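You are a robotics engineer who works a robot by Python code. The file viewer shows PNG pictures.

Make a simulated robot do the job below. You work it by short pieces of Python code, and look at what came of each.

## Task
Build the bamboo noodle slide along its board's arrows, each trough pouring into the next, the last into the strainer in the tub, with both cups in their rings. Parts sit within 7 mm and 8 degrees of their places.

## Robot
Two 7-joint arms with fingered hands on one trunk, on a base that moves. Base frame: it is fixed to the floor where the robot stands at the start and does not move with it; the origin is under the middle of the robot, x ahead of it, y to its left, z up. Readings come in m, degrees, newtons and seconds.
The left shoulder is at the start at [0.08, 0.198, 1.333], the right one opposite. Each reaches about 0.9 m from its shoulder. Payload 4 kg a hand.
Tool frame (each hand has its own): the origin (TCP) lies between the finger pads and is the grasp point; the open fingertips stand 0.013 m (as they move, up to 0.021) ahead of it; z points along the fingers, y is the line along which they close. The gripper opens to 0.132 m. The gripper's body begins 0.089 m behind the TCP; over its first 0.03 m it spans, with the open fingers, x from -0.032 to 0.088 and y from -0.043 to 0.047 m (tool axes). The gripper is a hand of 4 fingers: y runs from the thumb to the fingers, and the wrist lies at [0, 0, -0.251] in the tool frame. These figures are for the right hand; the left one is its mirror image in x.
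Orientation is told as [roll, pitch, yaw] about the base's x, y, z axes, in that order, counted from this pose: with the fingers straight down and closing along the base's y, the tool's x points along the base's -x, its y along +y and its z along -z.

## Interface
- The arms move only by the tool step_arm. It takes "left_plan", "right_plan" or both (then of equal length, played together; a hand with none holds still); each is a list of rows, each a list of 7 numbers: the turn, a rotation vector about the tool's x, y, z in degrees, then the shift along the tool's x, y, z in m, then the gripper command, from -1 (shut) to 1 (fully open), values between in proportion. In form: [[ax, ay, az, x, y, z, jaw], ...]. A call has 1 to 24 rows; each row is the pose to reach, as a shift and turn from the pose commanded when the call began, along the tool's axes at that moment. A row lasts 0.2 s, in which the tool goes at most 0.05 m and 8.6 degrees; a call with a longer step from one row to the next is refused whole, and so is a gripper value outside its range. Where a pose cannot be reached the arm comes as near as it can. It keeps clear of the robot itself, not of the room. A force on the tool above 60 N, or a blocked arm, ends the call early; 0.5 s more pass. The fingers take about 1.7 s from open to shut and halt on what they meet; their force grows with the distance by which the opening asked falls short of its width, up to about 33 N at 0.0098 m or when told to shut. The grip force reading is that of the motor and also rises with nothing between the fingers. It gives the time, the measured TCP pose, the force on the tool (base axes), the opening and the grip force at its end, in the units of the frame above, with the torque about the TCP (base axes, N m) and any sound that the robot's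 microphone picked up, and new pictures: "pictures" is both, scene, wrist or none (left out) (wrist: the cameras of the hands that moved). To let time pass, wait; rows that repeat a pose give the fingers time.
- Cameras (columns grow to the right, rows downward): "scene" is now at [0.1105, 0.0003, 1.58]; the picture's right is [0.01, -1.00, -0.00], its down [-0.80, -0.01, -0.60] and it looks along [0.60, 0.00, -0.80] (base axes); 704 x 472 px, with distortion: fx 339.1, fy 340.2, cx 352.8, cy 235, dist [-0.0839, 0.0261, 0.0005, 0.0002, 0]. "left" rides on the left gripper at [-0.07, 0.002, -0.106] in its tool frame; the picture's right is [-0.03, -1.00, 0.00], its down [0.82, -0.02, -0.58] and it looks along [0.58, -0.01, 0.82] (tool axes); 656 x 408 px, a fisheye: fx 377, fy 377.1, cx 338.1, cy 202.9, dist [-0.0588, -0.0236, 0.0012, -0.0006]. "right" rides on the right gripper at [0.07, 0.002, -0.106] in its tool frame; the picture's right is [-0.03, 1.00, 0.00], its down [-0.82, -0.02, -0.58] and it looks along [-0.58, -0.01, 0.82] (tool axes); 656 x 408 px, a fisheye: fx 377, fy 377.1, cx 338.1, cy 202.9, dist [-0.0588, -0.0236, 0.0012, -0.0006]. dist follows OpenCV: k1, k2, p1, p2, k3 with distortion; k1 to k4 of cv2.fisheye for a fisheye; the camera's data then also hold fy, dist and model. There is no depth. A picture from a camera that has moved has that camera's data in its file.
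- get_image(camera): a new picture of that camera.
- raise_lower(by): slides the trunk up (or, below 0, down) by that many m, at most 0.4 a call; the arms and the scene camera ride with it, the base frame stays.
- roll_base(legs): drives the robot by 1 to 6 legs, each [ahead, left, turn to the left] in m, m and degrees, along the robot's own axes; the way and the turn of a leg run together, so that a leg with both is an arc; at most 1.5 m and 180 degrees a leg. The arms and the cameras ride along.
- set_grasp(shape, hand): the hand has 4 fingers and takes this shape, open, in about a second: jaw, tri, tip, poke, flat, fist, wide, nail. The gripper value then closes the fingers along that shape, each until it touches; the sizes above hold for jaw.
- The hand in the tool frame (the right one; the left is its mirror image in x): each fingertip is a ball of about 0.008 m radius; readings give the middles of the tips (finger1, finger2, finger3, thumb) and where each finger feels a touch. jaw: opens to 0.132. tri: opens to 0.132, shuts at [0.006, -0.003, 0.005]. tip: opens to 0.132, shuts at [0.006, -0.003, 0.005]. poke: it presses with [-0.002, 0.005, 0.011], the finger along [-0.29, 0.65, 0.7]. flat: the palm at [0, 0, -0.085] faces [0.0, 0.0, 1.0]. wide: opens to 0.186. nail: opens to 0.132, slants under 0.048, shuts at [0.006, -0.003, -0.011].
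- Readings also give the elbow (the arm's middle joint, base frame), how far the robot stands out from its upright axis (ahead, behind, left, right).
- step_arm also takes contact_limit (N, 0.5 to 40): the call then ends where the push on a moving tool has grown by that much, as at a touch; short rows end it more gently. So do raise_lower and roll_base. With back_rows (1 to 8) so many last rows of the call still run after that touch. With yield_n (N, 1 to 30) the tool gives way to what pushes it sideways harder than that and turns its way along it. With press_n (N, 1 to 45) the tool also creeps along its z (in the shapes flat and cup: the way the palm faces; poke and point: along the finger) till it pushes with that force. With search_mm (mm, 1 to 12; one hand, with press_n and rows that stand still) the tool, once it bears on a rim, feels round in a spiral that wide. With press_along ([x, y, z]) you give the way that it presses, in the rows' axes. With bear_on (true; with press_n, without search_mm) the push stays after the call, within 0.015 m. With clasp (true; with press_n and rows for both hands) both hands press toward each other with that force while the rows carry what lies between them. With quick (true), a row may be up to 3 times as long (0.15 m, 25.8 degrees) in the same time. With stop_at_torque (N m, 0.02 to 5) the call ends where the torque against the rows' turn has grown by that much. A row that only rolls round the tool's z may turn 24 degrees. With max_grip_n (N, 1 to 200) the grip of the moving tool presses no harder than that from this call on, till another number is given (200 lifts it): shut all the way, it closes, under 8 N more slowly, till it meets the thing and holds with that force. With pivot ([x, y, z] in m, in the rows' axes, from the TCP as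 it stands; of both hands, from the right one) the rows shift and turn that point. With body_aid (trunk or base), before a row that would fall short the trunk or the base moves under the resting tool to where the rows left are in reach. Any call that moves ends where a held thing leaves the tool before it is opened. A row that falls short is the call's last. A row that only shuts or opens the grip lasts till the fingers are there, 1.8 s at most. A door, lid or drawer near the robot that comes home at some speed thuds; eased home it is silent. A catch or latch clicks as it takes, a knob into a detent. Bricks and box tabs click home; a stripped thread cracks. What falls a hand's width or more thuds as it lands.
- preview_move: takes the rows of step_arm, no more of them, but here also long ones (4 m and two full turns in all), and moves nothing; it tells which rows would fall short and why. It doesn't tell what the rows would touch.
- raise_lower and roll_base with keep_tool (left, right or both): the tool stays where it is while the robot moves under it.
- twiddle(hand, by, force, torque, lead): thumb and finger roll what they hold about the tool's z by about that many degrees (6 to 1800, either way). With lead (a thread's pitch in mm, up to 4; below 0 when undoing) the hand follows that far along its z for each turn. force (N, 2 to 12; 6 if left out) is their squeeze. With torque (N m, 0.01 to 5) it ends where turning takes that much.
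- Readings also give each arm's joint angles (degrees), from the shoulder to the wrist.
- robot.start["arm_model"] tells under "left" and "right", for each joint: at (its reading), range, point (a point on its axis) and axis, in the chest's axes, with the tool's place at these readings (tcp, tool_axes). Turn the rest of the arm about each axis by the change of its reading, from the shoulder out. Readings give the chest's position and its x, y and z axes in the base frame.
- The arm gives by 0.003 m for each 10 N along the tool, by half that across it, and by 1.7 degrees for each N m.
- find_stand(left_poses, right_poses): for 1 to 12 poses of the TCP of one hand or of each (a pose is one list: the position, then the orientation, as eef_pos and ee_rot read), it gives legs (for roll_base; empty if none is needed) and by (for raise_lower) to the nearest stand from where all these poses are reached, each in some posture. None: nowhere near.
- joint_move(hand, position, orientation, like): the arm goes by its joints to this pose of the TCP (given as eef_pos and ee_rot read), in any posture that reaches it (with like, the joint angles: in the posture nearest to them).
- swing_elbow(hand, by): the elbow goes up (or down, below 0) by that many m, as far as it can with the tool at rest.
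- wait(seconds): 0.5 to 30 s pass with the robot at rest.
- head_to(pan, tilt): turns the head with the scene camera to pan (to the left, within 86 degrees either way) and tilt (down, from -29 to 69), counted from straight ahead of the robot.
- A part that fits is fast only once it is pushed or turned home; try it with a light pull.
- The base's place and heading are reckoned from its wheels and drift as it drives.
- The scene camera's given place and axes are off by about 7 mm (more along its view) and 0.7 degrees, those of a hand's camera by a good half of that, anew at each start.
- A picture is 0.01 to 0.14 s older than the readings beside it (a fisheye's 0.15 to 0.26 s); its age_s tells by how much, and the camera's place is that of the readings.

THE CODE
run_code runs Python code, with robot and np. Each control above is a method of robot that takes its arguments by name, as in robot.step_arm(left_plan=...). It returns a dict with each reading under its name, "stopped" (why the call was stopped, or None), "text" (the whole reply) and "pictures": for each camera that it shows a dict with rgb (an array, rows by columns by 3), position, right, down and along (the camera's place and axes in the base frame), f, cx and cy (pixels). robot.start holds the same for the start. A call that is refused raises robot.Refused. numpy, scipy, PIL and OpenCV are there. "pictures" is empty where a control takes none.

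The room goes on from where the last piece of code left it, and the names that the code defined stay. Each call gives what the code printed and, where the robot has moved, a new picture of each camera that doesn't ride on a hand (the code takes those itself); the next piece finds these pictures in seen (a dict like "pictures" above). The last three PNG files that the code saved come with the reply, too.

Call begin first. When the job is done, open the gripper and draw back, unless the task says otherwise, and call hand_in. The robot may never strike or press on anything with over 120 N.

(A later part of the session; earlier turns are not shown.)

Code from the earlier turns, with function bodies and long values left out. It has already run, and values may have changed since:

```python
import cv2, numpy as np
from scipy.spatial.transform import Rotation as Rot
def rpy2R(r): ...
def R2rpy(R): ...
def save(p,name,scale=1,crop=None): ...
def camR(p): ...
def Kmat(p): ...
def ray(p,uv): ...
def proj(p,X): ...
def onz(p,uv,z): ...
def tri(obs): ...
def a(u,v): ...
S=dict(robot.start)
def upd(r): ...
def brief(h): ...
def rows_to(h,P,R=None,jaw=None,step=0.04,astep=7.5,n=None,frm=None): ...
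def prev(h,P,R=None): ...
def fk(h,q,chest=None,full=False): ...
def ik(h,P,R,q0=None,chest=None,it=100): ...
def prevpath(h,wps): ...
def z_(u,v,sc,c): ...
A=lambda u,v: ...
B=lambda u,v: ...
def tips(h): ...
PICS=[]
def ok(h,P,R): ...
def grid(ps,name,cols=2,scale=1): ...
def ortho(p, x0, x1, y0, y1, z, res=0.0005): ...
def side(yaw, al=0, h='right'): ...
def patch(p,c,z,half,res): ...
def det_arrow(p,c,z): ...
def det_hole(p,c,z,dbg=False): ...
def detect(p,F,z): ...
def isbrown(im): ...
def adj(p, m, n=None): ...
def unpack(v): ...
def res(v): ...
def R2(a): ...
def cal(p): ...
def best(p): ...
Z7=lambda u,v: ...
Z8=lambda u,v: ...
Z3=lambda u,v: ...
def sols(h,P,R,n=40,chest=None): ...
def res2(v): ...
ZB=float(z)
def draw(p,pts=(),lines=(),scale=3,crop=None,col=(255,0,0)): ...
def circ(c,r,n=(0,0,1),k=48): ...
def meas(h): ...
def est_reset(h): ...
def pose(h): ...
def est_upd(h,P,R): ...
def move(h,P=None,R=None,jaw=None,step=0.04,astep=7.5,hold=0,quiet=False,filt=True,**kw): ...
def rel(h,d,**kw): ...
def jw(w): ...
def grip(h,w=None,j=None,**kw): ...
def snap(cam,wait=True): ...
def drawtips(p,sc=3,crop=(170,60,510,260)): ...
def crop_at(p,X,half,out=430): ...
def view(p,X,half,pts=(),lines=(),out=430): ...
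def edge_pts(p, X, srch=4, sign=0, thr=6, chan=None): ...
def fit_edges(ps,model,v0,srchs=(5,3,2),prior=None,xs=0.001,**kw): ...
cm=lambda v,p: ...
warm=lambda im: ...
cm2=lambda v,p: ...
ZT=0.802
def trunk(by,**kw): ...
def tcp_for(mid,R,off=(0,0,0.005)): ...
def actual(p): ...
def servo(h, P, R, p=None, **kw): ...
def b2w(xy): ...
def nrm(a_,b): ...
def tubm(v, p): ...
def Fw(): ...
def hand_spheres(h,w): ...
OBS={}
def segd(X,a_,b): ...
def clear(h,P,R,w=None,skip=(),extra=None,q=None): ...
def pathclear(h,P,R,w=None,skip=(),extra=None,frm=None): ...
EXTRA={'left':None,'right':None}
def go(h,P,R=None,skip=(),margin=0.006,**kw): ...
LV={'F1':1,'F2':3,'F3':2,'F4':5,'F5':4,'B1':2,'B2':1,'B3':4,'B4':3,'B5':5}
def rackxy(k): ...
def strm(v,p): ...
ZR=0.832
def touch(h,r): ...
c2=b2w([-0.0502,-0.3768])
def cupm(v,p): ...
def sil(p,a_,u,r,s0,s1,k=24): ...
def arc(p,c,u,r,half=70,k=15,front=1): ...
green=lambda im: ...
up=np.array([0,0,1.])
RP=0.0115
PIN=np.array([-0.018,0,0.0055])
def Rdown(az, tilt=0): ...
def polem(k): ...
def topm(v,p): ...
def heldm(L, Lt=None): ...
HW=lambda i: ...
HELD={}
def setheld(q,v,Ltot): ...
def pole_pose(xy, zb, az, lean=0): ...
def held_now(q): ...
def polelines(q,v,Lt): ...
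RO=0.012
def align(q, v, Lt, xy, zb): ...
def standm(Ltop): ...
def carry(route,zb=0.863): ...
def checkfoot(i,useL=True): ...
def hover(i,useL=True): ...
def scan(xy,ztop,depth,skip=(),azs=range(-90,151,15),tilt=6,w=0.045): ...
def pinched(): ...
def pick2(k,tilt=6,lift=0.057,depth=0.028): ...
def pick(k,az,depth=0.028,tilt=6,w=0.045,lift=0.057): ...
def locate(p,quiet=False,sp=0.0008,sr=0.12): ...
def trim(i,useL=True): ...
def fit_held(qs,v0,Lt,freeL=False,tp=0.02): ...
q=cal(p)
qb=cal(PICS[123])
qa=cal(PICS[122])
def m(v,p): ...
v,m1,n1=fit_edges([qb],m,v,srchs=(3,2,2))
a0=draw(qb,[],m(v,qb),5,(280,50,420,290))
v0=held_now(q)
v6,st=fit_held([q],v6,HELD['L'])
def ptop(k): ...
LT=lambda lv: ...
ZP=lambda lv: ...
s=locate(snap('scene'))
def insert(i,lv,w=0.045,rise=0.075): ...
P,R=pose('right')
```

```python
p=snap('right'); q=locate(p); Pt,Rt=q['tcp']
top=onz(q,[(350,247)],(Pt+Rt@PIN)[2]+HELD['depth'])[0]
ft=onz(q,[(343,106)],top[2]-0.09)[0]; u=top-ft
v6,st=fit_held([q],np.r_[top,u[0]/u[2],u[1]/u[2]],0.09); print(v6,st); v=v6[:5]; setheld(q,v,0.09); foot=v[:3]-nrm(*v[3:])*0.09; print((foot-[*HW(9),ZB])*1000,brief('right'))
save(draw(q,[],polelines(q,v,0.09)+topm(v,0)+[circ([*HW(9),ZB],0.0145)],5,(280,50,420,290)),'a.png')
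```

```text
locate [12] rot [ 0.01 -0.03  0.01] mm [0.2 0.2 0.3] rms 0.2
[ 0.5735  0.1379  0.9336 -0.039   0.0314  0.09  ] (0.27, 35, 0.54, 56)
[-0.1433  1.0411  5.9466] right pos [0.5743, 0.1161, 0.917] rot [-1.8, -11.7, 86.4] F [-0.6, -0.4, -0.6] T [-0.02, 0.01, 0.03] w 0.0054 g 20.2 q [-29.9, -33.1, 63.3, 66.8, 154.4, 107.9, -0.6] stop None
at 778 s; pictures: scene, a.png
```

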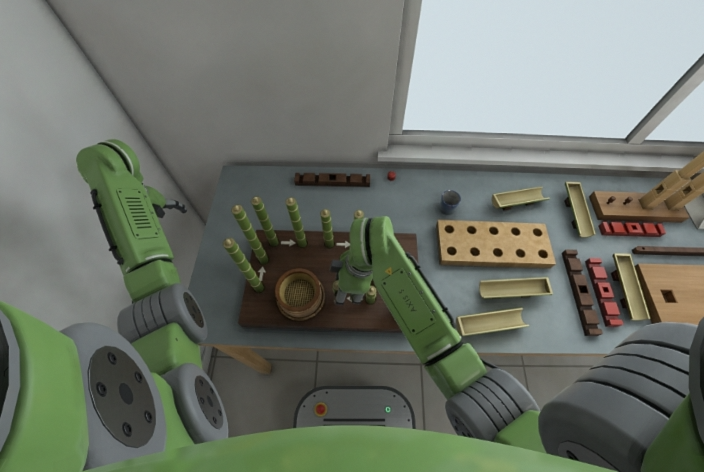

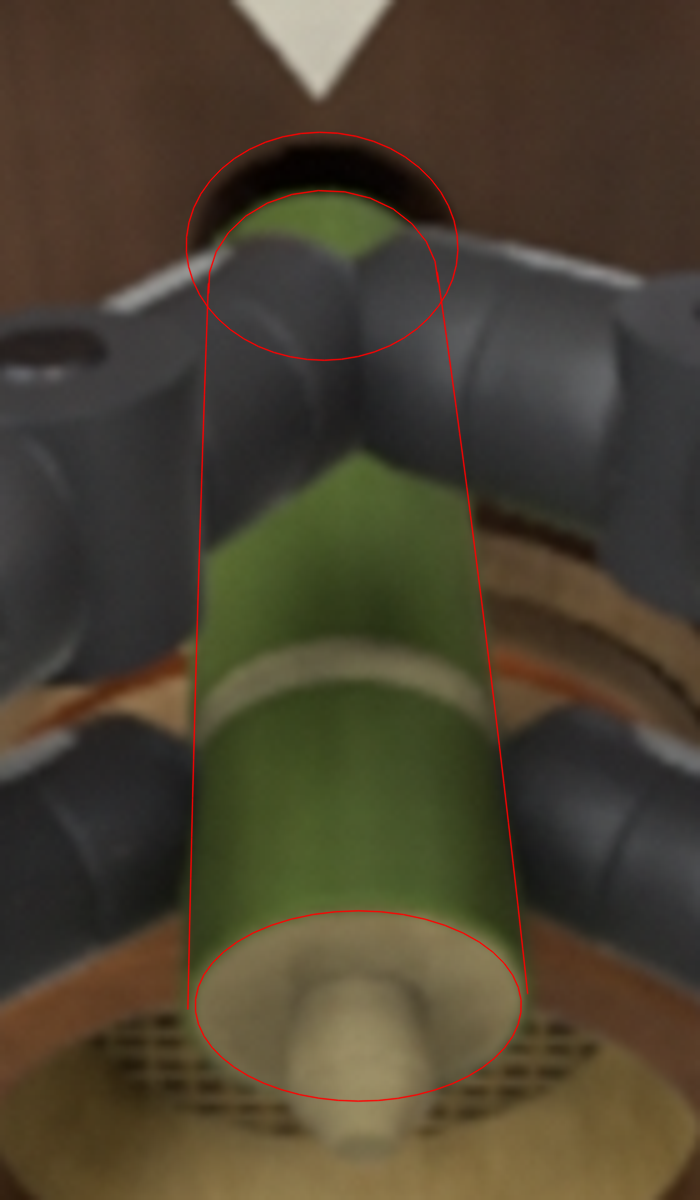

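```python
v[4]*=0.7; v[:3]=foot+nrm(*v[3:])*0.09
align(q,v,0.09,HW(9),ZB+0.006)
qs,v,Lt,foot=checkfoot(9,False); HELD['err']=foot-np.r_[HW(9),ZB]; print(brief('right'))
assert np.linalg.norm(HELD['err'][:2])<0.002 and np.abs(v[3:]).max()<0.025
insert(9,1,rise=0.12)
```

```text
foot err mm [1. 1.] height 6.1 tilt [-0.24  0.41] (0.29, 33, 0.52, 62) True
right pos [0.5773, 0.1142, 0.9184] rot [0.4, -13.1, 85.8] F [-0.2, 0.7, 0.0] T [-0.01, -0.02, 0.01] w 0.0054 g 20.1 q [-27.7, -31.7, 63.3, 65.2, 156.1, 109.6, -3.3] stop None
3.4 commanded depth 0.0235
Traceback (most recent call last):
  File "code76", line 6, in <module>
    insert(9,1,rise=0.12)
    ~~~~~~^^^^^^^^^^^^^^^
  File "code74", line 11, in insert
    print('commanded depth',round(went,4)); assert S['right_ft_force'][2]>3 and went>0.027
                                                   ^^^^^^^^^^^^^^^^^^^^^^^^^^^^^^^^^^^^^^^
AssertionError
at 784 s; pictures: scene
```

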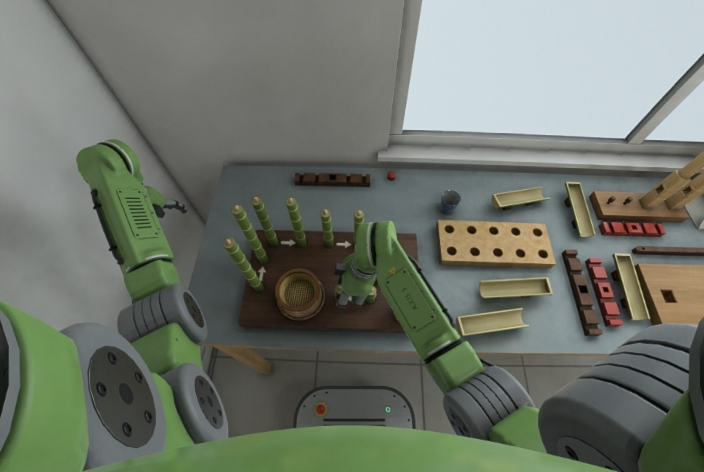

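```python
r=upd(robot.wait(seconds=1)); print(brief('right')); touch('right',r)
p=snap('right'); q=locate(p); Pt,Rt=q['tcp']; print(Pt+Rt@PIN,HW(9),ZP(1))
save(draw(q,[],sil(q,np.r_[HW(9),ZB],up,RO,0,ZP(1)-ZB)+[circ([*HW(9),ZP(1)],RP)],2),'a.png')
```

```text
right pos [0.5756, 0.1126, 0.8883] rot [0.4, -13.4, 85.9] F [0.3, 1.4, 3.6] T [0.11, -0.01, -0.05] w 0.0055 g 20.0 q [-27.6, -29.9, 58.8, 63.8, 158.9, 103.9, -1.4] stop None
right_fingertips: [[0.018, 0.0072, 0.0049], [-0.0174, 0.0173, 0.0039], [-0.0184, -0.0156, 0.004], [0.0185, -0.0033, 0.0033]]
right_touch: [-, [-0.0185, 0.0128, 0.0046], [-0.0177, -0.011, 0.0051], -]
locate [12] rot [0.   0.04 0.01] mm [-0.5  0.2 -0.5] rms 0.35
[0.5774 0.1312 0.8882] [0.5772 0.134 ] 0.9005000000000001
at 786 s; pictures: scene, a.png
```

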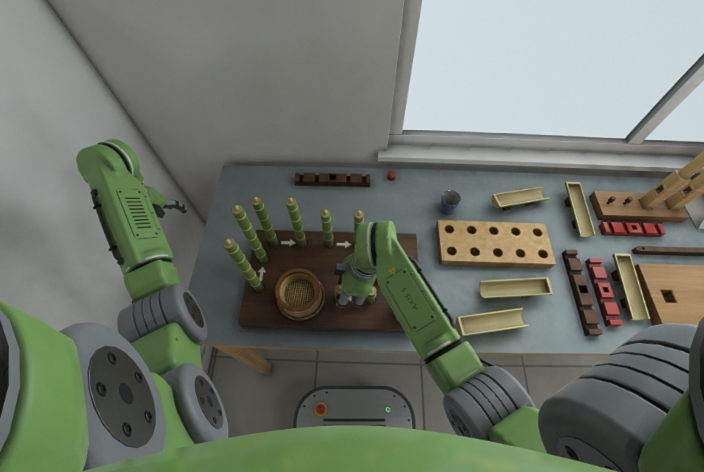

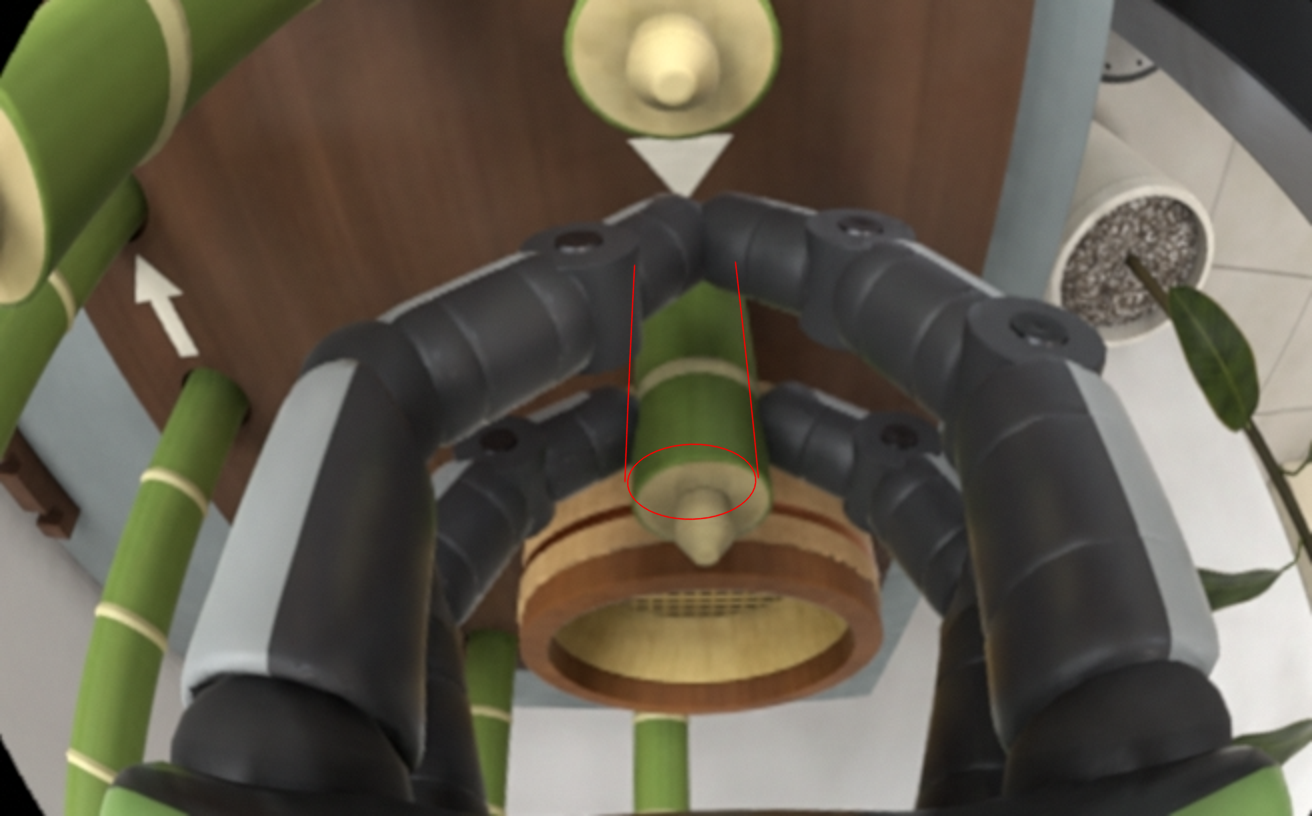

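```python
rel('right',[0.0005,0.002,0],filt=False,hold=2)
for j in range(6):
    r=rel('right',[0,0,-0.0015],filt=False,hold=2,quiet=True); print(S['right_eef_pos'],S['right_ft_force'])
    if S['right_ft_force'][2]>4: break
rel('right',[0,0,0.002],filt=False,quiet=True)
grip('right',0.045); EXTRA['right']=None
pR=snap('right'); qR=locate(pR); zt=ZP(1)
c,m1,n1=fit_edges([qR],topm,[*HW(9),zt],srchs=(8,4,2)); print('top',c,'off mm',((c-[*HW(9),zt])*1000).round(1),round(m1,2),n1)
OBS['P9']=([*HW(9),ZB],[*HW(9),zt+0.004],0.012)
save(draw(qR,[],topm([*HW(9),zt],0)+sil(qR,np.r_[HW(9),ZB],up,RO,0,zt-ZB),2),'c.png')
go('right',pose('right')[0]+[0,0,0.12],step=0.02,skip=('P9',),margin=0.002,quiet=True)
```

```text
right pos [0.5763, 0.1152, 0.8901] rot [0.5, -13.0, 85.8] F [0.4, 0.7, -0.8] T [0.0, 0.0, 0.01] w 0.0055 g 20.1 q [-27.9, -29.4, 58.7, 63.4, 158.7, 104.1, -1.1] stop None
[0.5766, 0.1147, 0.8876] [0.2, 0.6, -1.0]
[0.5763, 0.1153, 0.8853] [-0.2, 0.6, -0.4]
[0.5771, 0.1154, 0.8837] [0.5, 0.1, 0.2]
[0.5773, 0.1154, 0.8816] [0.2, 0.3, -0.2]
[0.5772, 0.1153, 0.8812] [-0.2, 0.3, 1.5]
[0.5763, 0.1152, 0.8821] [-1.1, 0.1, 3.8]
locate [12] rot [ 0.02 -0.04  0.06] mm [-0.   1.2  0.7] rms 0.53
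top [0.5767 0.1356 0.8994] off mm [-0.5  1.6 -1.1] 0.2 42
at 796 s; pictures: scene, c.png
```

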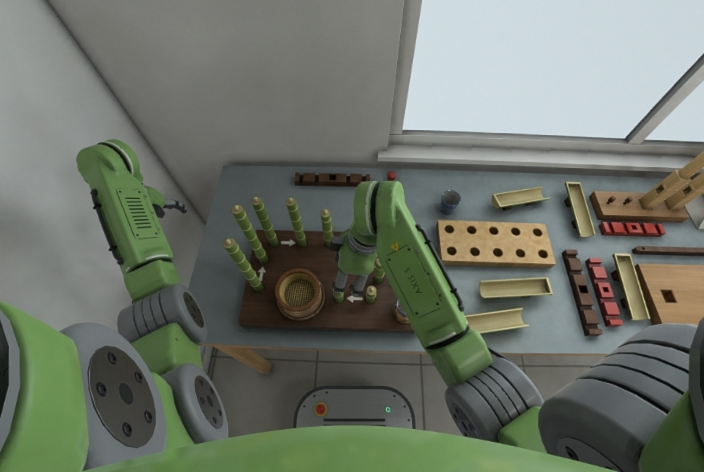

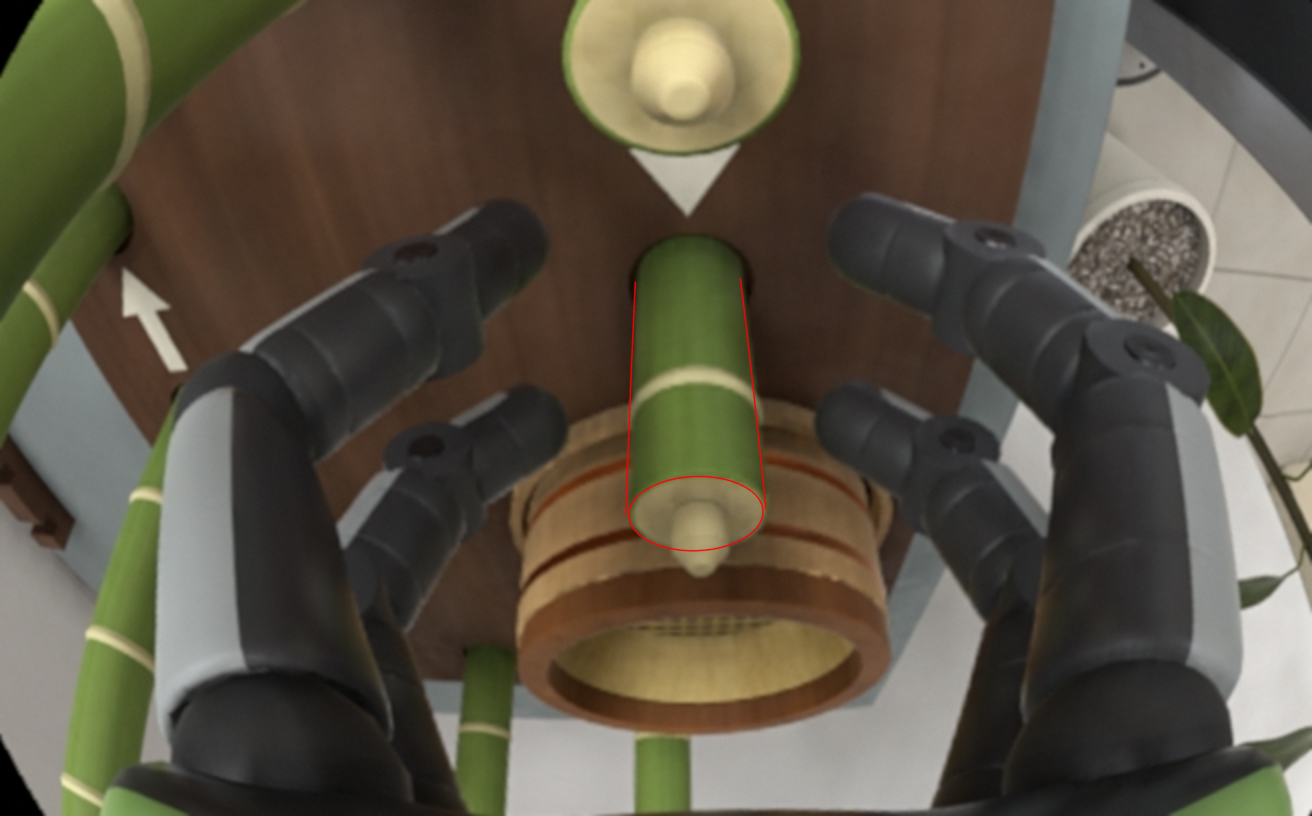

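```python
c1=b2w([0.0248,-0.3768])
OBS.pop('cupA')
for j,X in enumerate(circ([*c2,0.888],0.026,k=16)[:-1]): OBS['cupA%d'%j]=([*(c2+(X[:2]-c2)*0.85),ZB],X,0.0045)
for tilt in(0,8):
    out=[]
    for az in range(-120,181,15):
        R=Rdown(az,tilt); P=tcp_for([*c1,ZB+0.040],R)
        c=min([clear('right',P+[0,0,dz],R,0.06) for dz in np.arange(0,0.1,0.01)],key=lambda o:o[0]); out.append(f"{az}:{c[0]*1000:.0f}{c[1][:3]}")
    print(' '.join(out))
go('right',[0.68,-0.08,1.03],Rdown(20,8),quiet=True)
go('right',[0.78,-0.17,0.98],Rdown(0,10),jaw=jw(0.09),quiet=True)
p=snap('right'); q=cal(p); pc1=q
save(draw(q,[[0.88,-0.19,0.856]],[],2),'a.png')
```

```text
-120:-10cup -105:-9cup -90:-4cup -75:-10cup -60:-9cup -45:-2P7 -30:-7P7 -15:-0P7 0:-4P7 15:-6P7 30:2P7 45:-5cup 60:-10cup 75:-9cup 90:-4cup 105:-10cup 120:-9cup 135:-2P7 150:-7P7 165:-0P7 180:-4P7
-120:-7cup -105:-7cup -90:-4cup -75:-10cup -60:-10cup -45:-8P7 -30:-8P7 -15:2P7 0:-5P7 15:-2P7 30:4cup 45:-6cup 60:-12cup 75:-10cup 90:-4cup 105:-8cup 120:-7cup 135:1cup 150:-5P7 165:-3P7 180:-2P7
at 800 s; pictures: scene, a.png
```

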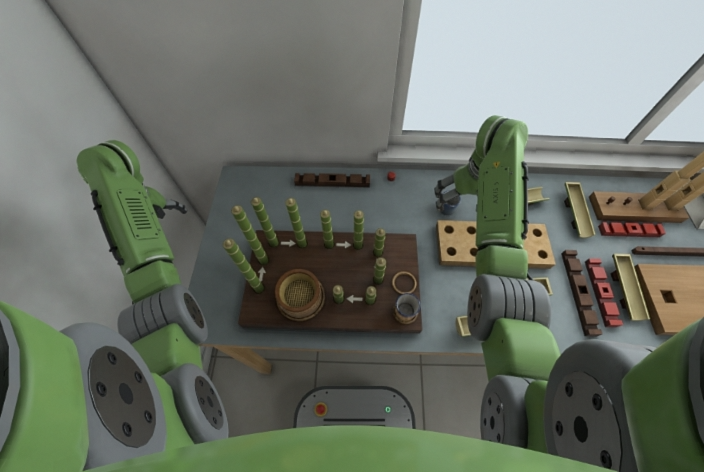

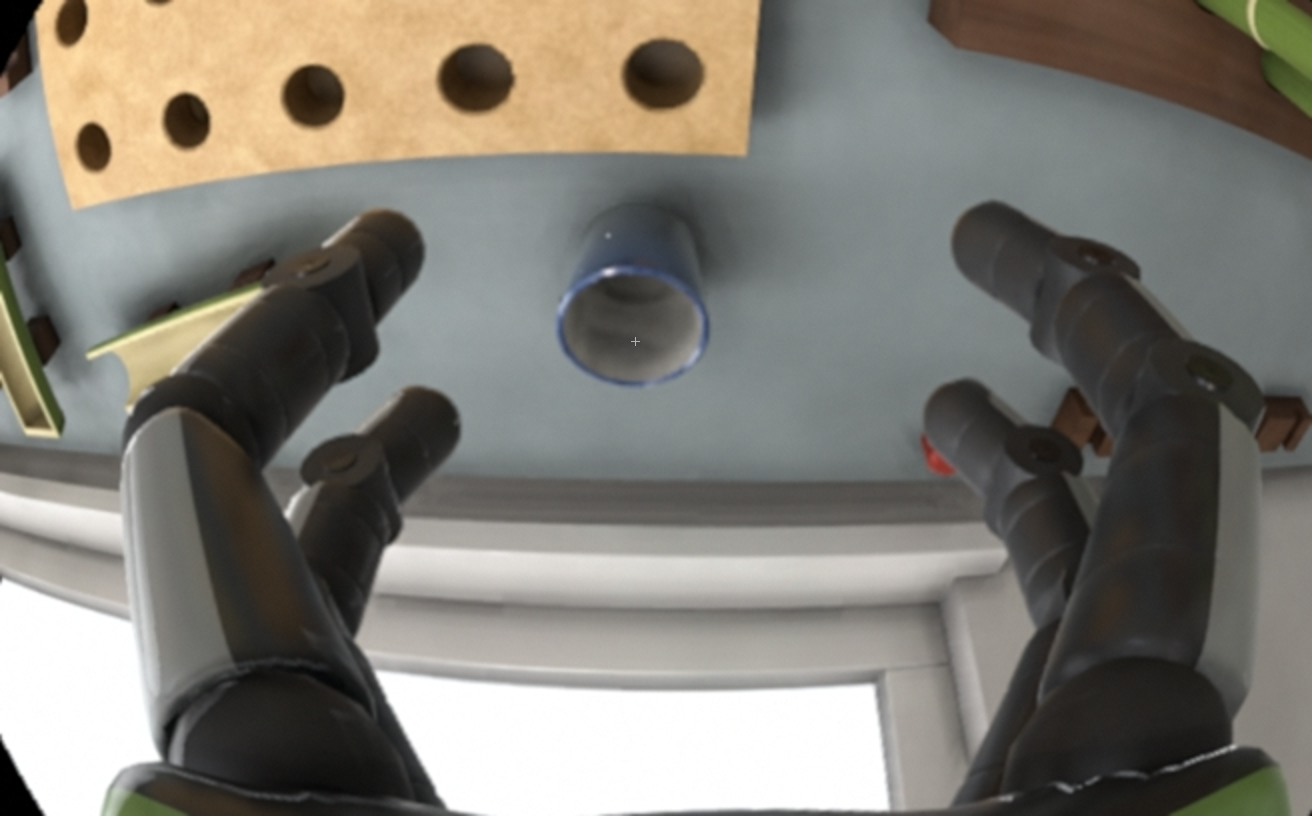

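```python
def tool_pt(h,uv,xt):
    p=[x for x in PICS if x['cam']==h][-1]; q=cal(p); Pt,Rt=p['tcp']; d=Rt.T@ray(q,uv)[0]; o=Rt.T@(q['position']-Pt); return o+d*(xt-o[0])/d[0]
for w,dist_,kn in[(-0.004,(420,115),(515,163)),(0.045,(495,121),(572,176)),(0.09,(545,127),(590,185)),(0.132,(565,132),(595,188))]:
    print(w,tool_pt('right',dist_,0.028),tool_pt('right',kn,0.029))
print('outer',[tool_pt('right',u,0.018) for u in[(608,190),(618,250),(618,300),(612,340)]])
```

```text
-0.004 [ 0.028   0.021  -0.0141] [ 0.029   0.0373 -0.0423]
0.045 [ 0.028   0.0428 -0.0162] [ 0.029   0.0508 -0.0474]
0.09 [ 0.028   0.0594 -0.0179] [ 0.029   0.0543 -0.051 ]
0.132 [ 0.028   0.0659 -0.0203] [ 0.029   0.0551 -0.0522]
outer [array([ 0.018 ,  0.0773, -0.0363]), array([ 0.018 ,  0.0629, -0.0613]), array([ 0.018 ,  0.0535, -0.0753]), array([ 0.018 ,  0.0468, -0.084 ])]
at 800 s; pictures: none, as the robot has not moved
```

```python
def hand_spheres(h,w):
    sx=1 if h=='right' else -1; Sx=[]; W=[-0.004,0.045,0.09,0.132]; I=lambda a_:np.interp(w,W,a_)
    tip=np.array([w/2+0.008,0.005]); dj=np.array([I([.021,.043,.0594,.0659]),I([-.014,-.016,-.018,-.020])]); kn=np.array([I([.0373,.051,.0543,.0551]),I([-.042,-.047,-.051,-.052])]); bs=np.array([.035,-.088])
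    ch=[(tip,.008),((tip+dj)/2,.0085),(dj,.010),((2*dj+kn)/3,.0095),((dj+2*kn)/3,.0095),(kn,.011),((2*kn+bs)/3,.012),((kn+2*bs)/3,.012),(bs,.014)]
    for x in(-.018,.018):
        for s_ in(-1,1):
            for (y,z),r in ch: Sx.append((x,s_*y,z,r))
    for y in(-.018,.018):
        for z in(-.115,-.14): Sx.append((0,y,z,.034))
    Sx+=[(sx*.07,.002,-.11,.022),(sx*.045,0,-.125,.02),(0,0,-.18,.045),(0,0,-.215,.05),(0,0,-.251,.055)]
    return np.array(Sx)
def Rlean(az,tilt,lean): return Rot.from_euler('z',az,degrees=True).as_matrix()@Rot.from_euler('x',lean,degrees=True).as_matrix()@Rdown(0,tilt)
for tilt,lean in((8,0),(8,8),(8,12),(8,16),(15,12)):
    out=[]
    for az in range(-30,41,10):
        R=Rlean(az,tilt,lean); P=tcp_for([*c1,ZB+0.039],R)
        c=min([clear('right',P+[0,0,dz],R,0.057) for dz in np.arange(0,0.1,0.01)],key=lambda o:o[0]); out.append(f"{az}:{c[0]*1000:.0f}{c[1][:3]}")
    print(tilt,lean,' '.join(out))
print(Rlean(0,8,12)[:,2])
```

```text
8 0 -30:-11P7 -20:-2P7 -10:-5P7 0:-8P7 10:-5P7 20:0P7 30:5cup 40:-2cup
8 8 -30:-3P7 -20:2P7 -10:3P7 0:-0P7 10:-0P7 20:2P7 30:6cup 40:-1cup
8 12 -30:-1P7 -20:4P7 -10:7P7 0:3P7 10:2P7 20:4P7 30:6cup 40:0cup
8 16 -30:2P7 -20:6P7 -10:10P7 0:6P7 10:4P7 20:6P7 30:7cup 40:2cup
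15 12 -30:-1P7 -20:5P7 -10:6P7 0:3P7 10:3P7 20:6P7 30:5cup 40:-2cup
[ 0.1392  0.2059 -0.9686]
at 800 s; pictures: none, as the robot has not moved
```

```python
v,m,n=fit_edges([pc1],cupm,[0.875,-0.19,0.856],srchs=(6,3,2),prior=lambda v:np.r_[(v[2]-0.8555)/0.0001]); print(v,m,n); CUPB=v
OBS['cupB']=([*v[:2],0.8],[*v[:2],0.84],0.033)
go('left',[0.66,0.57,1.11],[0,-8,75],quiet=True)
go('right',[0.80,-0.18,1.10],Rlean(-12,8,13),quiet=True)
trunk(-0.14)
Rb=Rlean(-12,8,13)
go('right',tcp_for([*CUPB[:2],0.895],Rb),Rb,jaw=jw(0.075))
p=snap('right'); q=cal(p)
v,m,n=fit_edges([q,pc1],cupm,CUPB,srchs=(5,3,2)); print(v,m,n)
v,m,n=fit_edges([q],cupm,v,srchs=(3,2),prior=lambda w:np.r_[(w[2]-0.8555)/0.0001]); print(v,m,n)
save(draw(q,[],cupm(v,q),2),'a.png'); print(ok('right',tcp_for([*v[:2],0.838],Rb),Rb))
prevpath('right',[([0.85,-0.19,0.95],Rb),([0.65,-0.09,0.96],Rb),([*c1,0.95],Rb),([*c1,0.88],Rb)])
```

```text
[ 0.8771 -0.1908  0.8527] 0.372333984579324 105
chest [0.1968, 0.0996, 1.2963] None
clear (0.0267, 'cupB', 18) right pos [0.8774, -0.19, 0.9004] rot [13.2, -7.9, -13.7] F [-0.2, 0.4, -0.1] T [0.02, 0.02, 0.0] w 0.0744 g 0.1 q [13.8, 34.6, 32.3, 33.5, 156.3, 112.7, 53.2] stop None
[ 0.8764 -0.1917  0.8531] 0.4699361087225973 223
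[ 0.8759 -0.1919  0.8535] 0.3293517263787397 124
True
every row is in reach
at 808 s; pictures: scene, a.png
```

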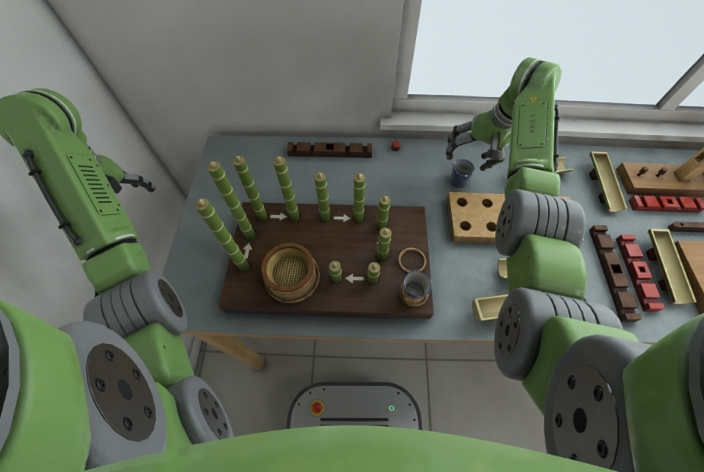

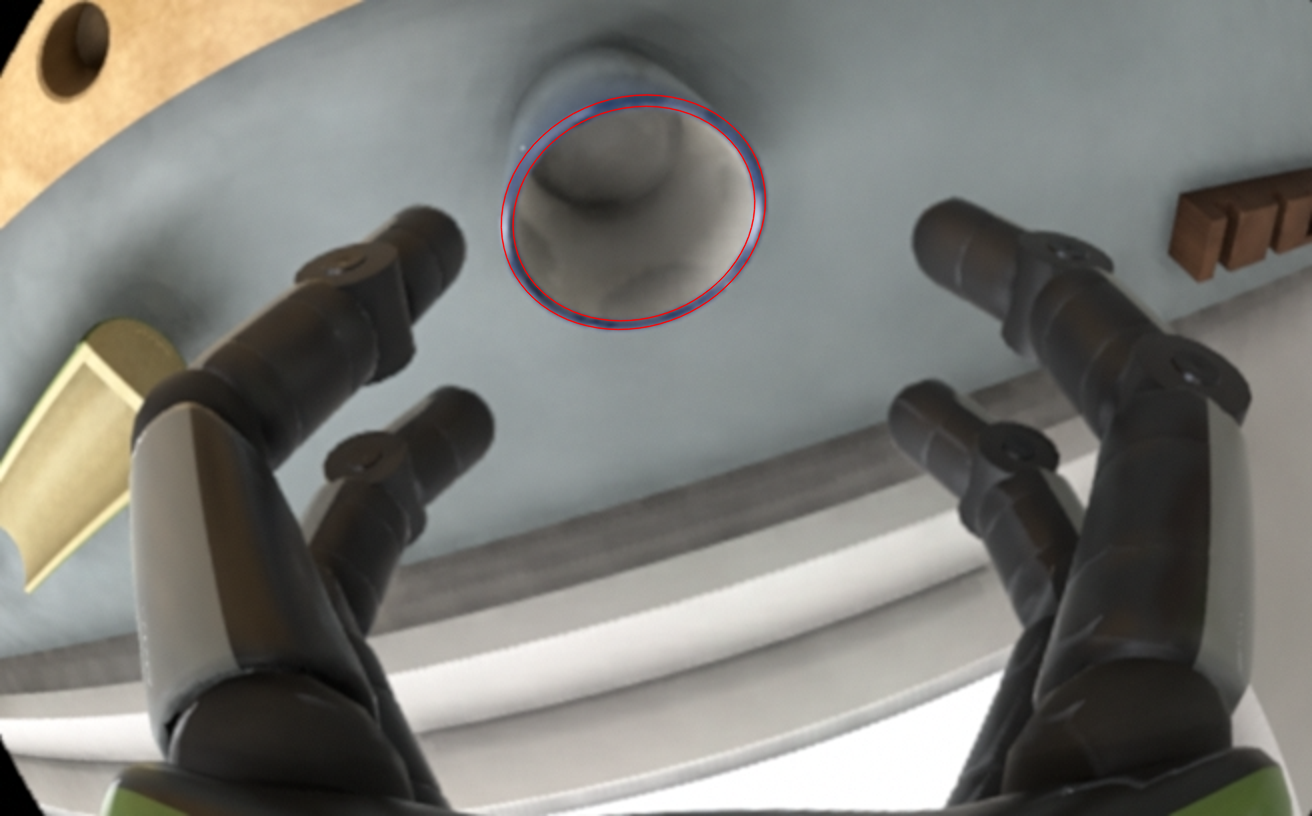

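```python
servo('right',tcp_for([*v[:2],0.835],Rb),Rb,p,step=0.01,contact_limit=4)
p=snap('right'); q=cal(p); Pt,Rt=p['tcp']
v,m,n=fit_edges([q],cupm,v,srchs=(6,3,2),prior=lambda w:np.r_[(w[2]-0.8535)/0.0001]); d=v[:2]-(Pt+Rt@[0,0,.005])[:2]; print(v,m,n,d)
if np.linalg.norm(d)<0.004: rel('right',[*d,0],filt=False,quiet=True)
p=snap('right'); zgr=p['tcp'][0][2]
r=grip('right',j=-1,max_grip_n=10,hold=3); print(brief('right')); touch('right',r)
r=rel('right',[0,0,0.02],step=0.007); touch('right',r); OBS.pop('cupB')
p2=snap('right'); q=cal(p2)
def cupm5(v,p):
    n=nrm(v[3],v[4]); return [circ(v[:3],0.0266,n,72),circ(v[:3],0.0291,n,72),arc(p,v[:3]-n*0.0515,n,0.0235,60,20)]
v5,m,n=fit_edges([q],cupm5,np.r_[v+[0,0,0.02],0,0],srchs=(6,4,2),xs=[.001]*3+[.02]*2); print(v5,m,n)
grid([draw(cal(p),[],cupm5(np.r_[v,0,0],cal(p)),3,(220,50,470,300)),draw(q,[],cupm5(v5,q),3,(220,50,470,300))],'a.png')
```

```text
right pos [0.8756, -0.1924, 0.8434] rot [13.2, -7.9, -13.7] F [0.5, -0.2, -0.1] T [-0.02, 0.0, 0.01] w 0.0744 g 0.1 q [13.9, 36.5, 23.9, 32.2, 161.5, 102.3, 56.4] stop None
[ 0.8755 -0.1902  0.8545] 0.3693502123564753 135 [-0.0016  0.0011]
right pos [0.8744, -0.1909, 0.8424] rot [13.1, -7.9, -13.7] F [-0.1, -0.4, 0.3] T [-0.03, 0.03, -0.03] w 0.0408 g 10.1 q [13.9, 35.7, 24.5, 32.7, 161.2, 102.8, 56.2] stop None
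right_fingertips: [[0.0174, 0.0272, 0.0049], [-0.0182, 0.0289, 0.0041], [-0.0184, -0.0275, 0.0038], [0.0193, -0.0281, 0.0054]]
right_touch: [[0.0159, 0.0225, 0.0041], [-0.017, 0.0242, 0.003], [-0.0157, -0.0228, 0.005], [0.0157, -0.024, 0.0054]]
right pos [0.8732, -0.1899, 0.862] rot [13.2, -7.9, -13.7] F [-0.8, -0.3, -0.4] T [0.01, -0.01, -0.01] w 0.0406 g 9.6 q [13.9, 34.6, 27.5, 33.8, 159.4, 106.7, 55.1] stop None
right_fingertips: [[0.0174, 0.0272, 0.0049], [-0.0182, 0.0289, 0.0041], [-0.0184, -0.0275, 0.0038], [0.0193, -0.0281, 0.0054]]
right_touch: [[0.0163, 0.0218, 0.0032], [-0.0159, 0.0236, 0.0026], [-0.0162, -0.0234, 0.0046], [0.0161, -0.0232, 0.0062]]
[ 0.875  -0.1908  0.8743 -0.0284 -0.0272] 0.2892670959939009 127
at 817 s; pictures: scene, a.png
```

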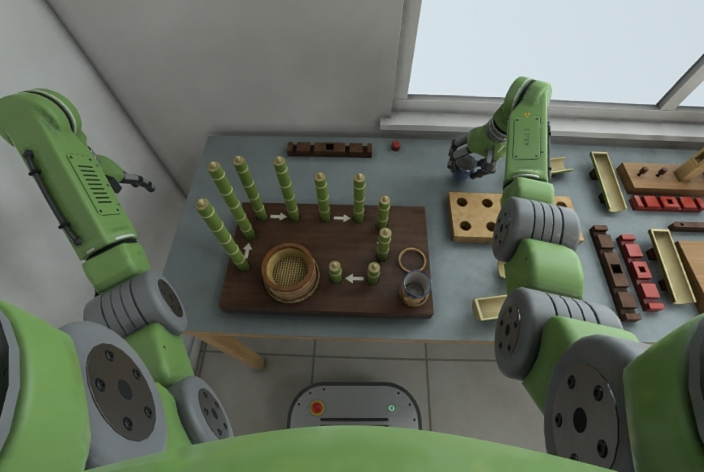

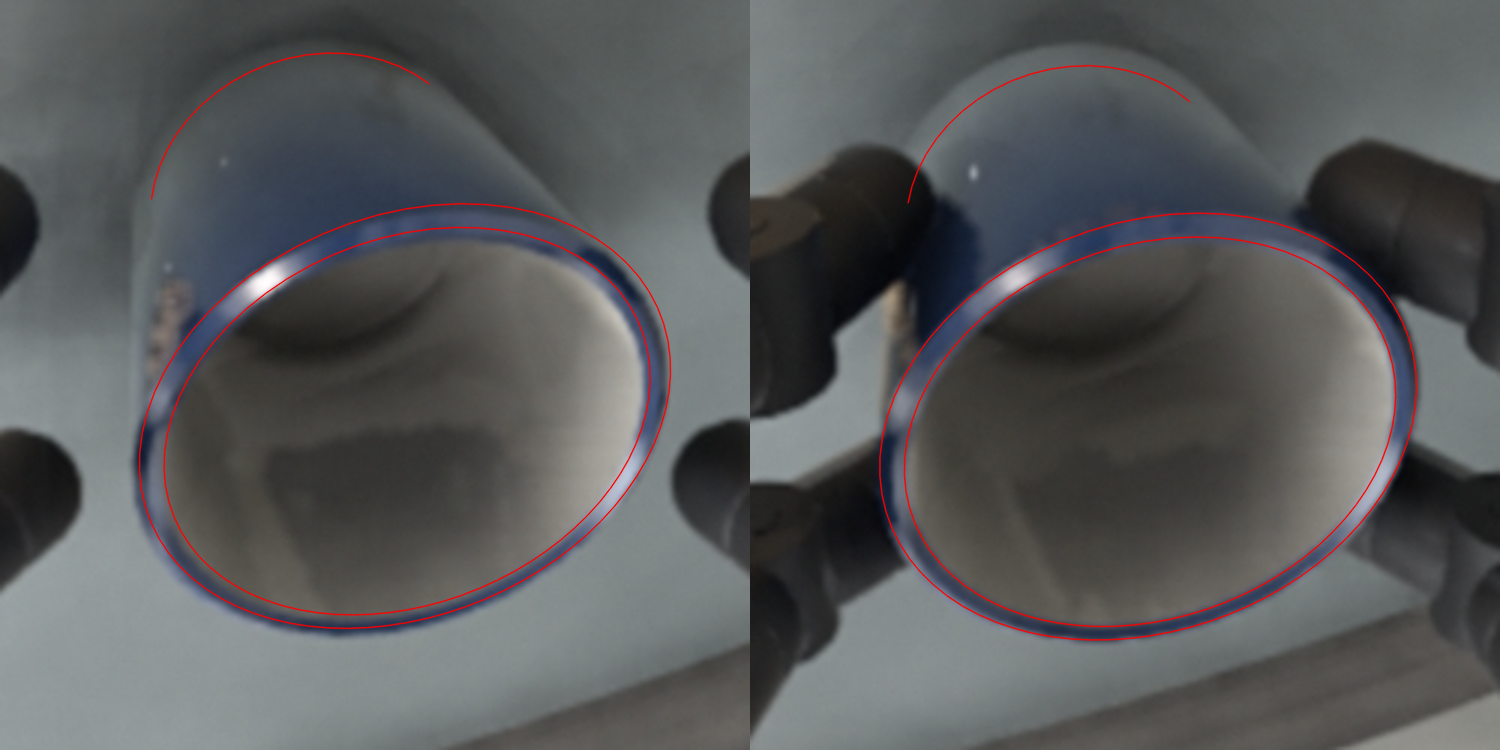

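```python
Pt,Rt=p['tcp']; b0=Rt.T@(np.r_[v[:2],ZT]-Pt); Pt,Rt=p2['tcp']; rim_t=Rt.T@(v5[:3]-Pt); b1=Rt.T@(v5[:3]-[0,0,0.0525]-Pt); print(b0,b1); bot_t=(b0+b1)/2
go('right',[0.86,-0.19,0.93],Rb,step=0.02,quiet=True)
go('right',[0.64,-0.09,0.93],Rb,step=0.03,quiet=True)
go('right',np.r_[c1,ZB+0.022]-Rb@bot_t+[0,-0.006,0.02],Rb,step=0.015)
p=snap('right'); q=locate(p); Pt,Rt=q['tcp']; bot=Pt+Rt@bot_t; print(bot,c1)
save(draw(q,[],[circ([*c1,ZB+0.0075],0.031),circ(bot,0.025),circ(Pt+Rt@rim_t,0.029)],2),'a.png')
s=snap('scene'); save(s,'b.png',5,(330,180,490,330))
```

```text
[ 0.0055 -0.0071  0.0402] [ 0.0047 -0.008   0.0394]
clear (0.0269, 'cupA8', 18) right pos [0.6145, -0.0423, 0.9235] rot [13.2, -7.7, -13.8] F [-0.6, -0.9, -1.2] T [-0.01, 0.01, -0.02] w 0.0402 g 9.9 q [-2.0, -37.3, 67.4, 90.8, 136.7, 140.9, 54.8] stop None
locate: none
[ 0.617  -0.0427  0.8811] [ 0.6159 -0.0343]
at 822 s; pictures: scene, a.png, b.png
```

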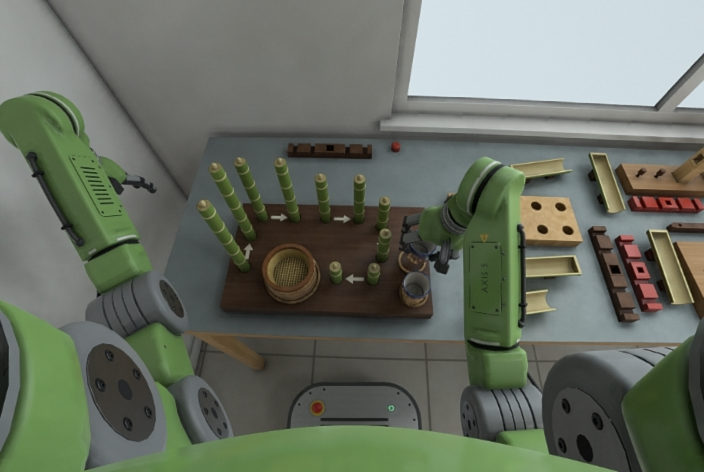

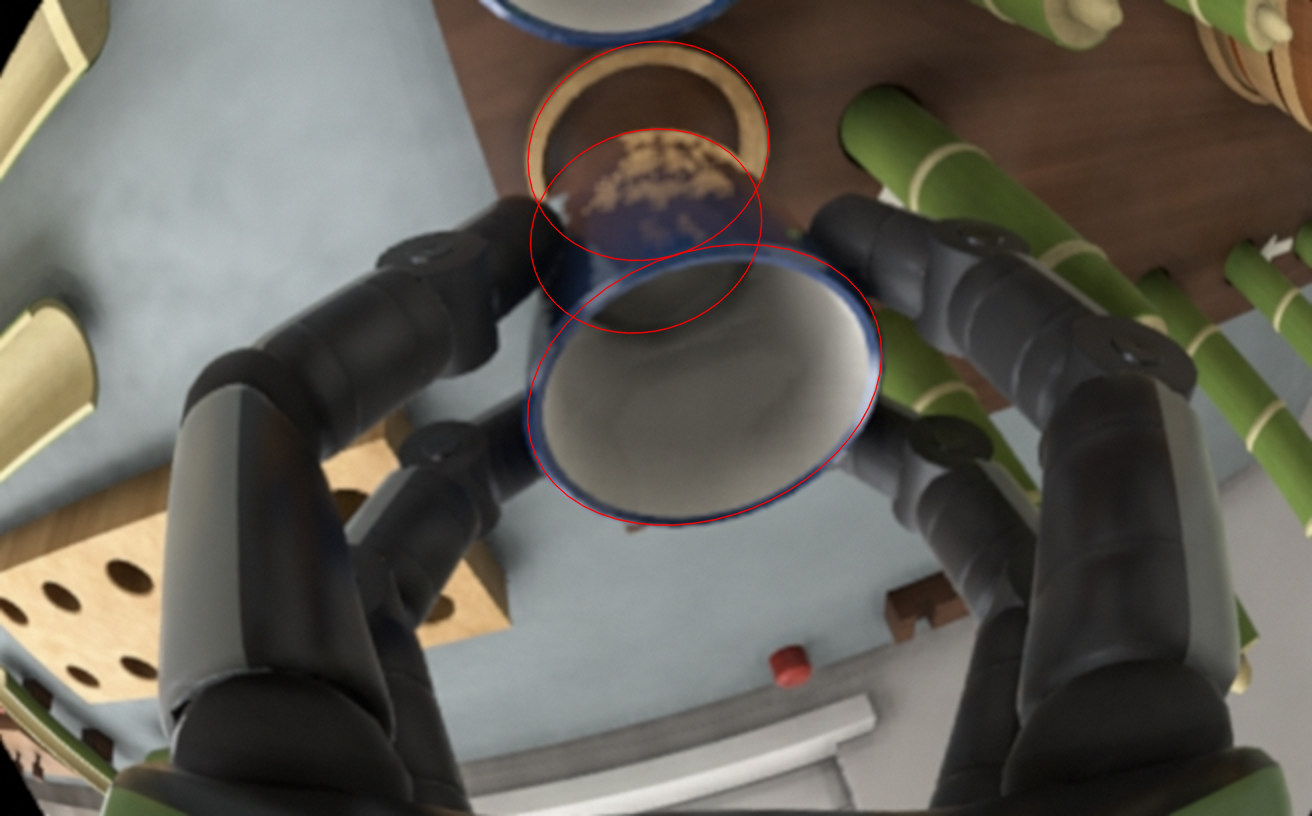

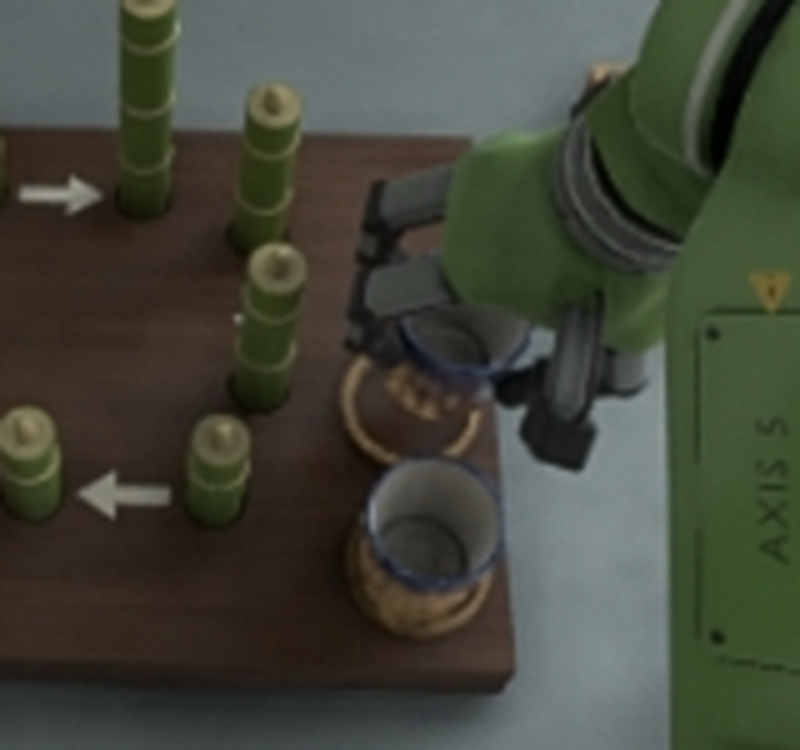

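```python
go('right',pose('right')[0]+np.r_[c1,ZB+0.013]-bot,step=0.008,filt=False,contact_limit=4)
p=snap('right'); q=locate(p); Pt,Rt=q['tcp']; bot=Pt+Rt@bot_t; print(bot,c1)
a1=draw(q,[],[circ([*c1,ZB+0.0075],0.031),circ(bot,0.025)],3,(220,30,470,280))
rel('right',[*(0.8*(c1-bot[:2])),0],filt=False,quiet=True)
r=rel('right',[0,0,-0.018],step=0.002,contact_limit=3,filt=False)
p=snap('right'); q=locate(p); Pt,Rt=q['tcp']; bot=Pt+Rt@bot_t; print(bot-[*c1,ZB],brief('right'))
grid([a1,draw(q,[],[circ([*c1,ZB+0.0075],0.031),circ(bot,0.025)],3,(220,30,470,280))],'a.png')
```

```text
clear (0.0144, 'cupA8', 20) right pos [0.6151, -0.0344, 0.8918] rot [13.3, -7.7, -13.7] F [0.9, 0.0, -0.3] T [0.01, 0.03, 0.03] w 0.0402 g 9.9 q [-3.4, -35.2, 60.3, 92.3, 141.1, 134.2, 60.3] stop None
locate: none
[ 0.6157 -0.0353  0.8503] [ 0.6159 -0.0343]
right pos [0.6147, -0.0335, 0.8836] rot [13.3, -7.6, -13.8] F [-0.4, 0.4, -0.3] T [0.0, 0.0, -0.01] w 0.0402 g 10.2 q [-3.6, -34.8, 58.6, 92.5, 142.2, 132.4, 61.4] stop stopped in row 7 (right hand): the force on the tool changed by as much as was asked; the commanded pose now lies on the row's line, as far along as the tool got
locate: none
[0.0007 0.0022 0.0045] right pos [0.6147, -0.0331, 0.8839] rot [13.3, -7.7, -13.8] F [0.2, -1.1, -0.4] T [-0.04, -0.01, -0.04] w 0.0402 g 10.4 q [-3.7, -34.7, 58.6, 92.5, 142.2, 132.4, 61.5] stop None
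at 829 s; pictures: scene, a.png
```

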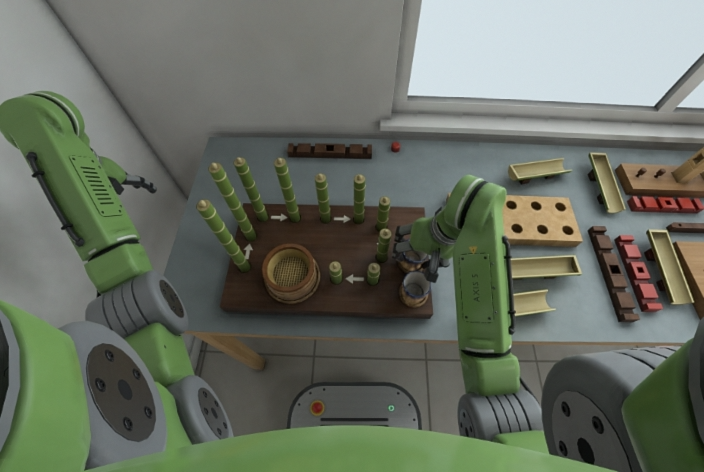

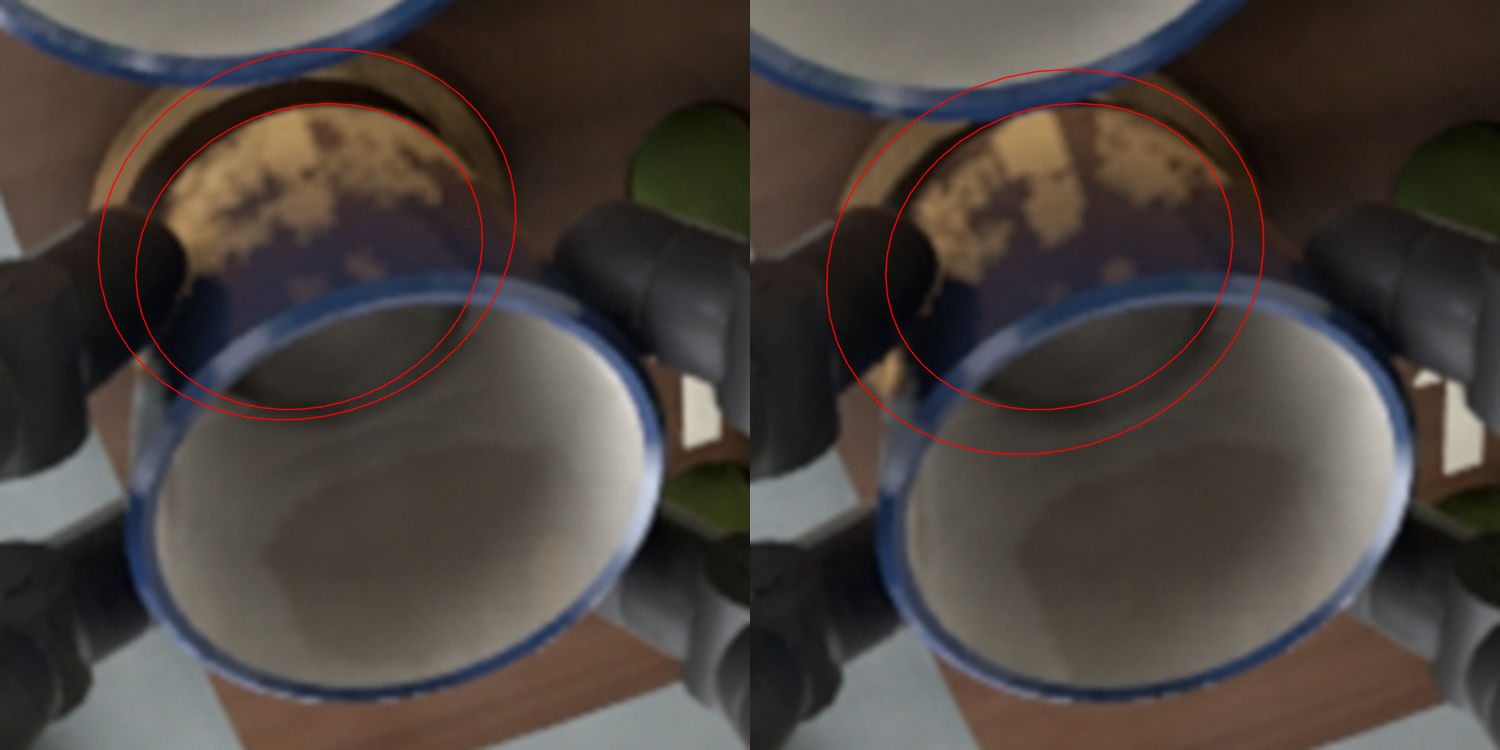

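```python
rel('right',[-0.0006,-0.002,0],filt=False,hold=2)
for j in range(6):
    r=rel('right',[0,0,-0.0013],filt=False,hold=2,quiet=True); print(S['right_eef_pos'],S['right_ft_force'])
    if S['right_ft_force'][2]>2.5: break
p=snap('right'); q=locate(p); Pt,Rt=q['tcp']; bot=Pt+Rt@bot_t; print(bot-[*c1,ZB],brief('right'))
```

```text
right pos [0.6135, -0.0358, 0.8834] rot [13.3, -7.7, -13.8] F [-0.4, -1.1, 0.3] T [-0.02, -0.01, 0.01] w 0.0402 g 10.0 q [-3.3, -34.8, 58.7, 92.6, 142.2, 132.5, 61.1] stop None
[0.614, -0.0358, 0.8829] [-0.7, -0.2, -0.6]
[0.6137, -0.0351, 0.8812] [0.1, 0.2, -0.8]
[0.6133, -0.0359, 0.8819] [-0.6, 0.3, -0.4]
[0.6134, -0.0361, 0.8815] [-0.2, -0.2, 2.8]
locate: none
[-0.     -0.0005  0.0018] right pos [0.6134, -0.0361, 0.8815] rot [13.2, -7.8, -13.8] F [0.1, 0.2, 2.2] T [-0.06, 0.05, 0.01] w 0.0408 g 10.0 q [-3.2, -34.8, 57.8, 92.8, 142.8, 131.5, 61.5] stop None
at 835 s; pictures: scene
```

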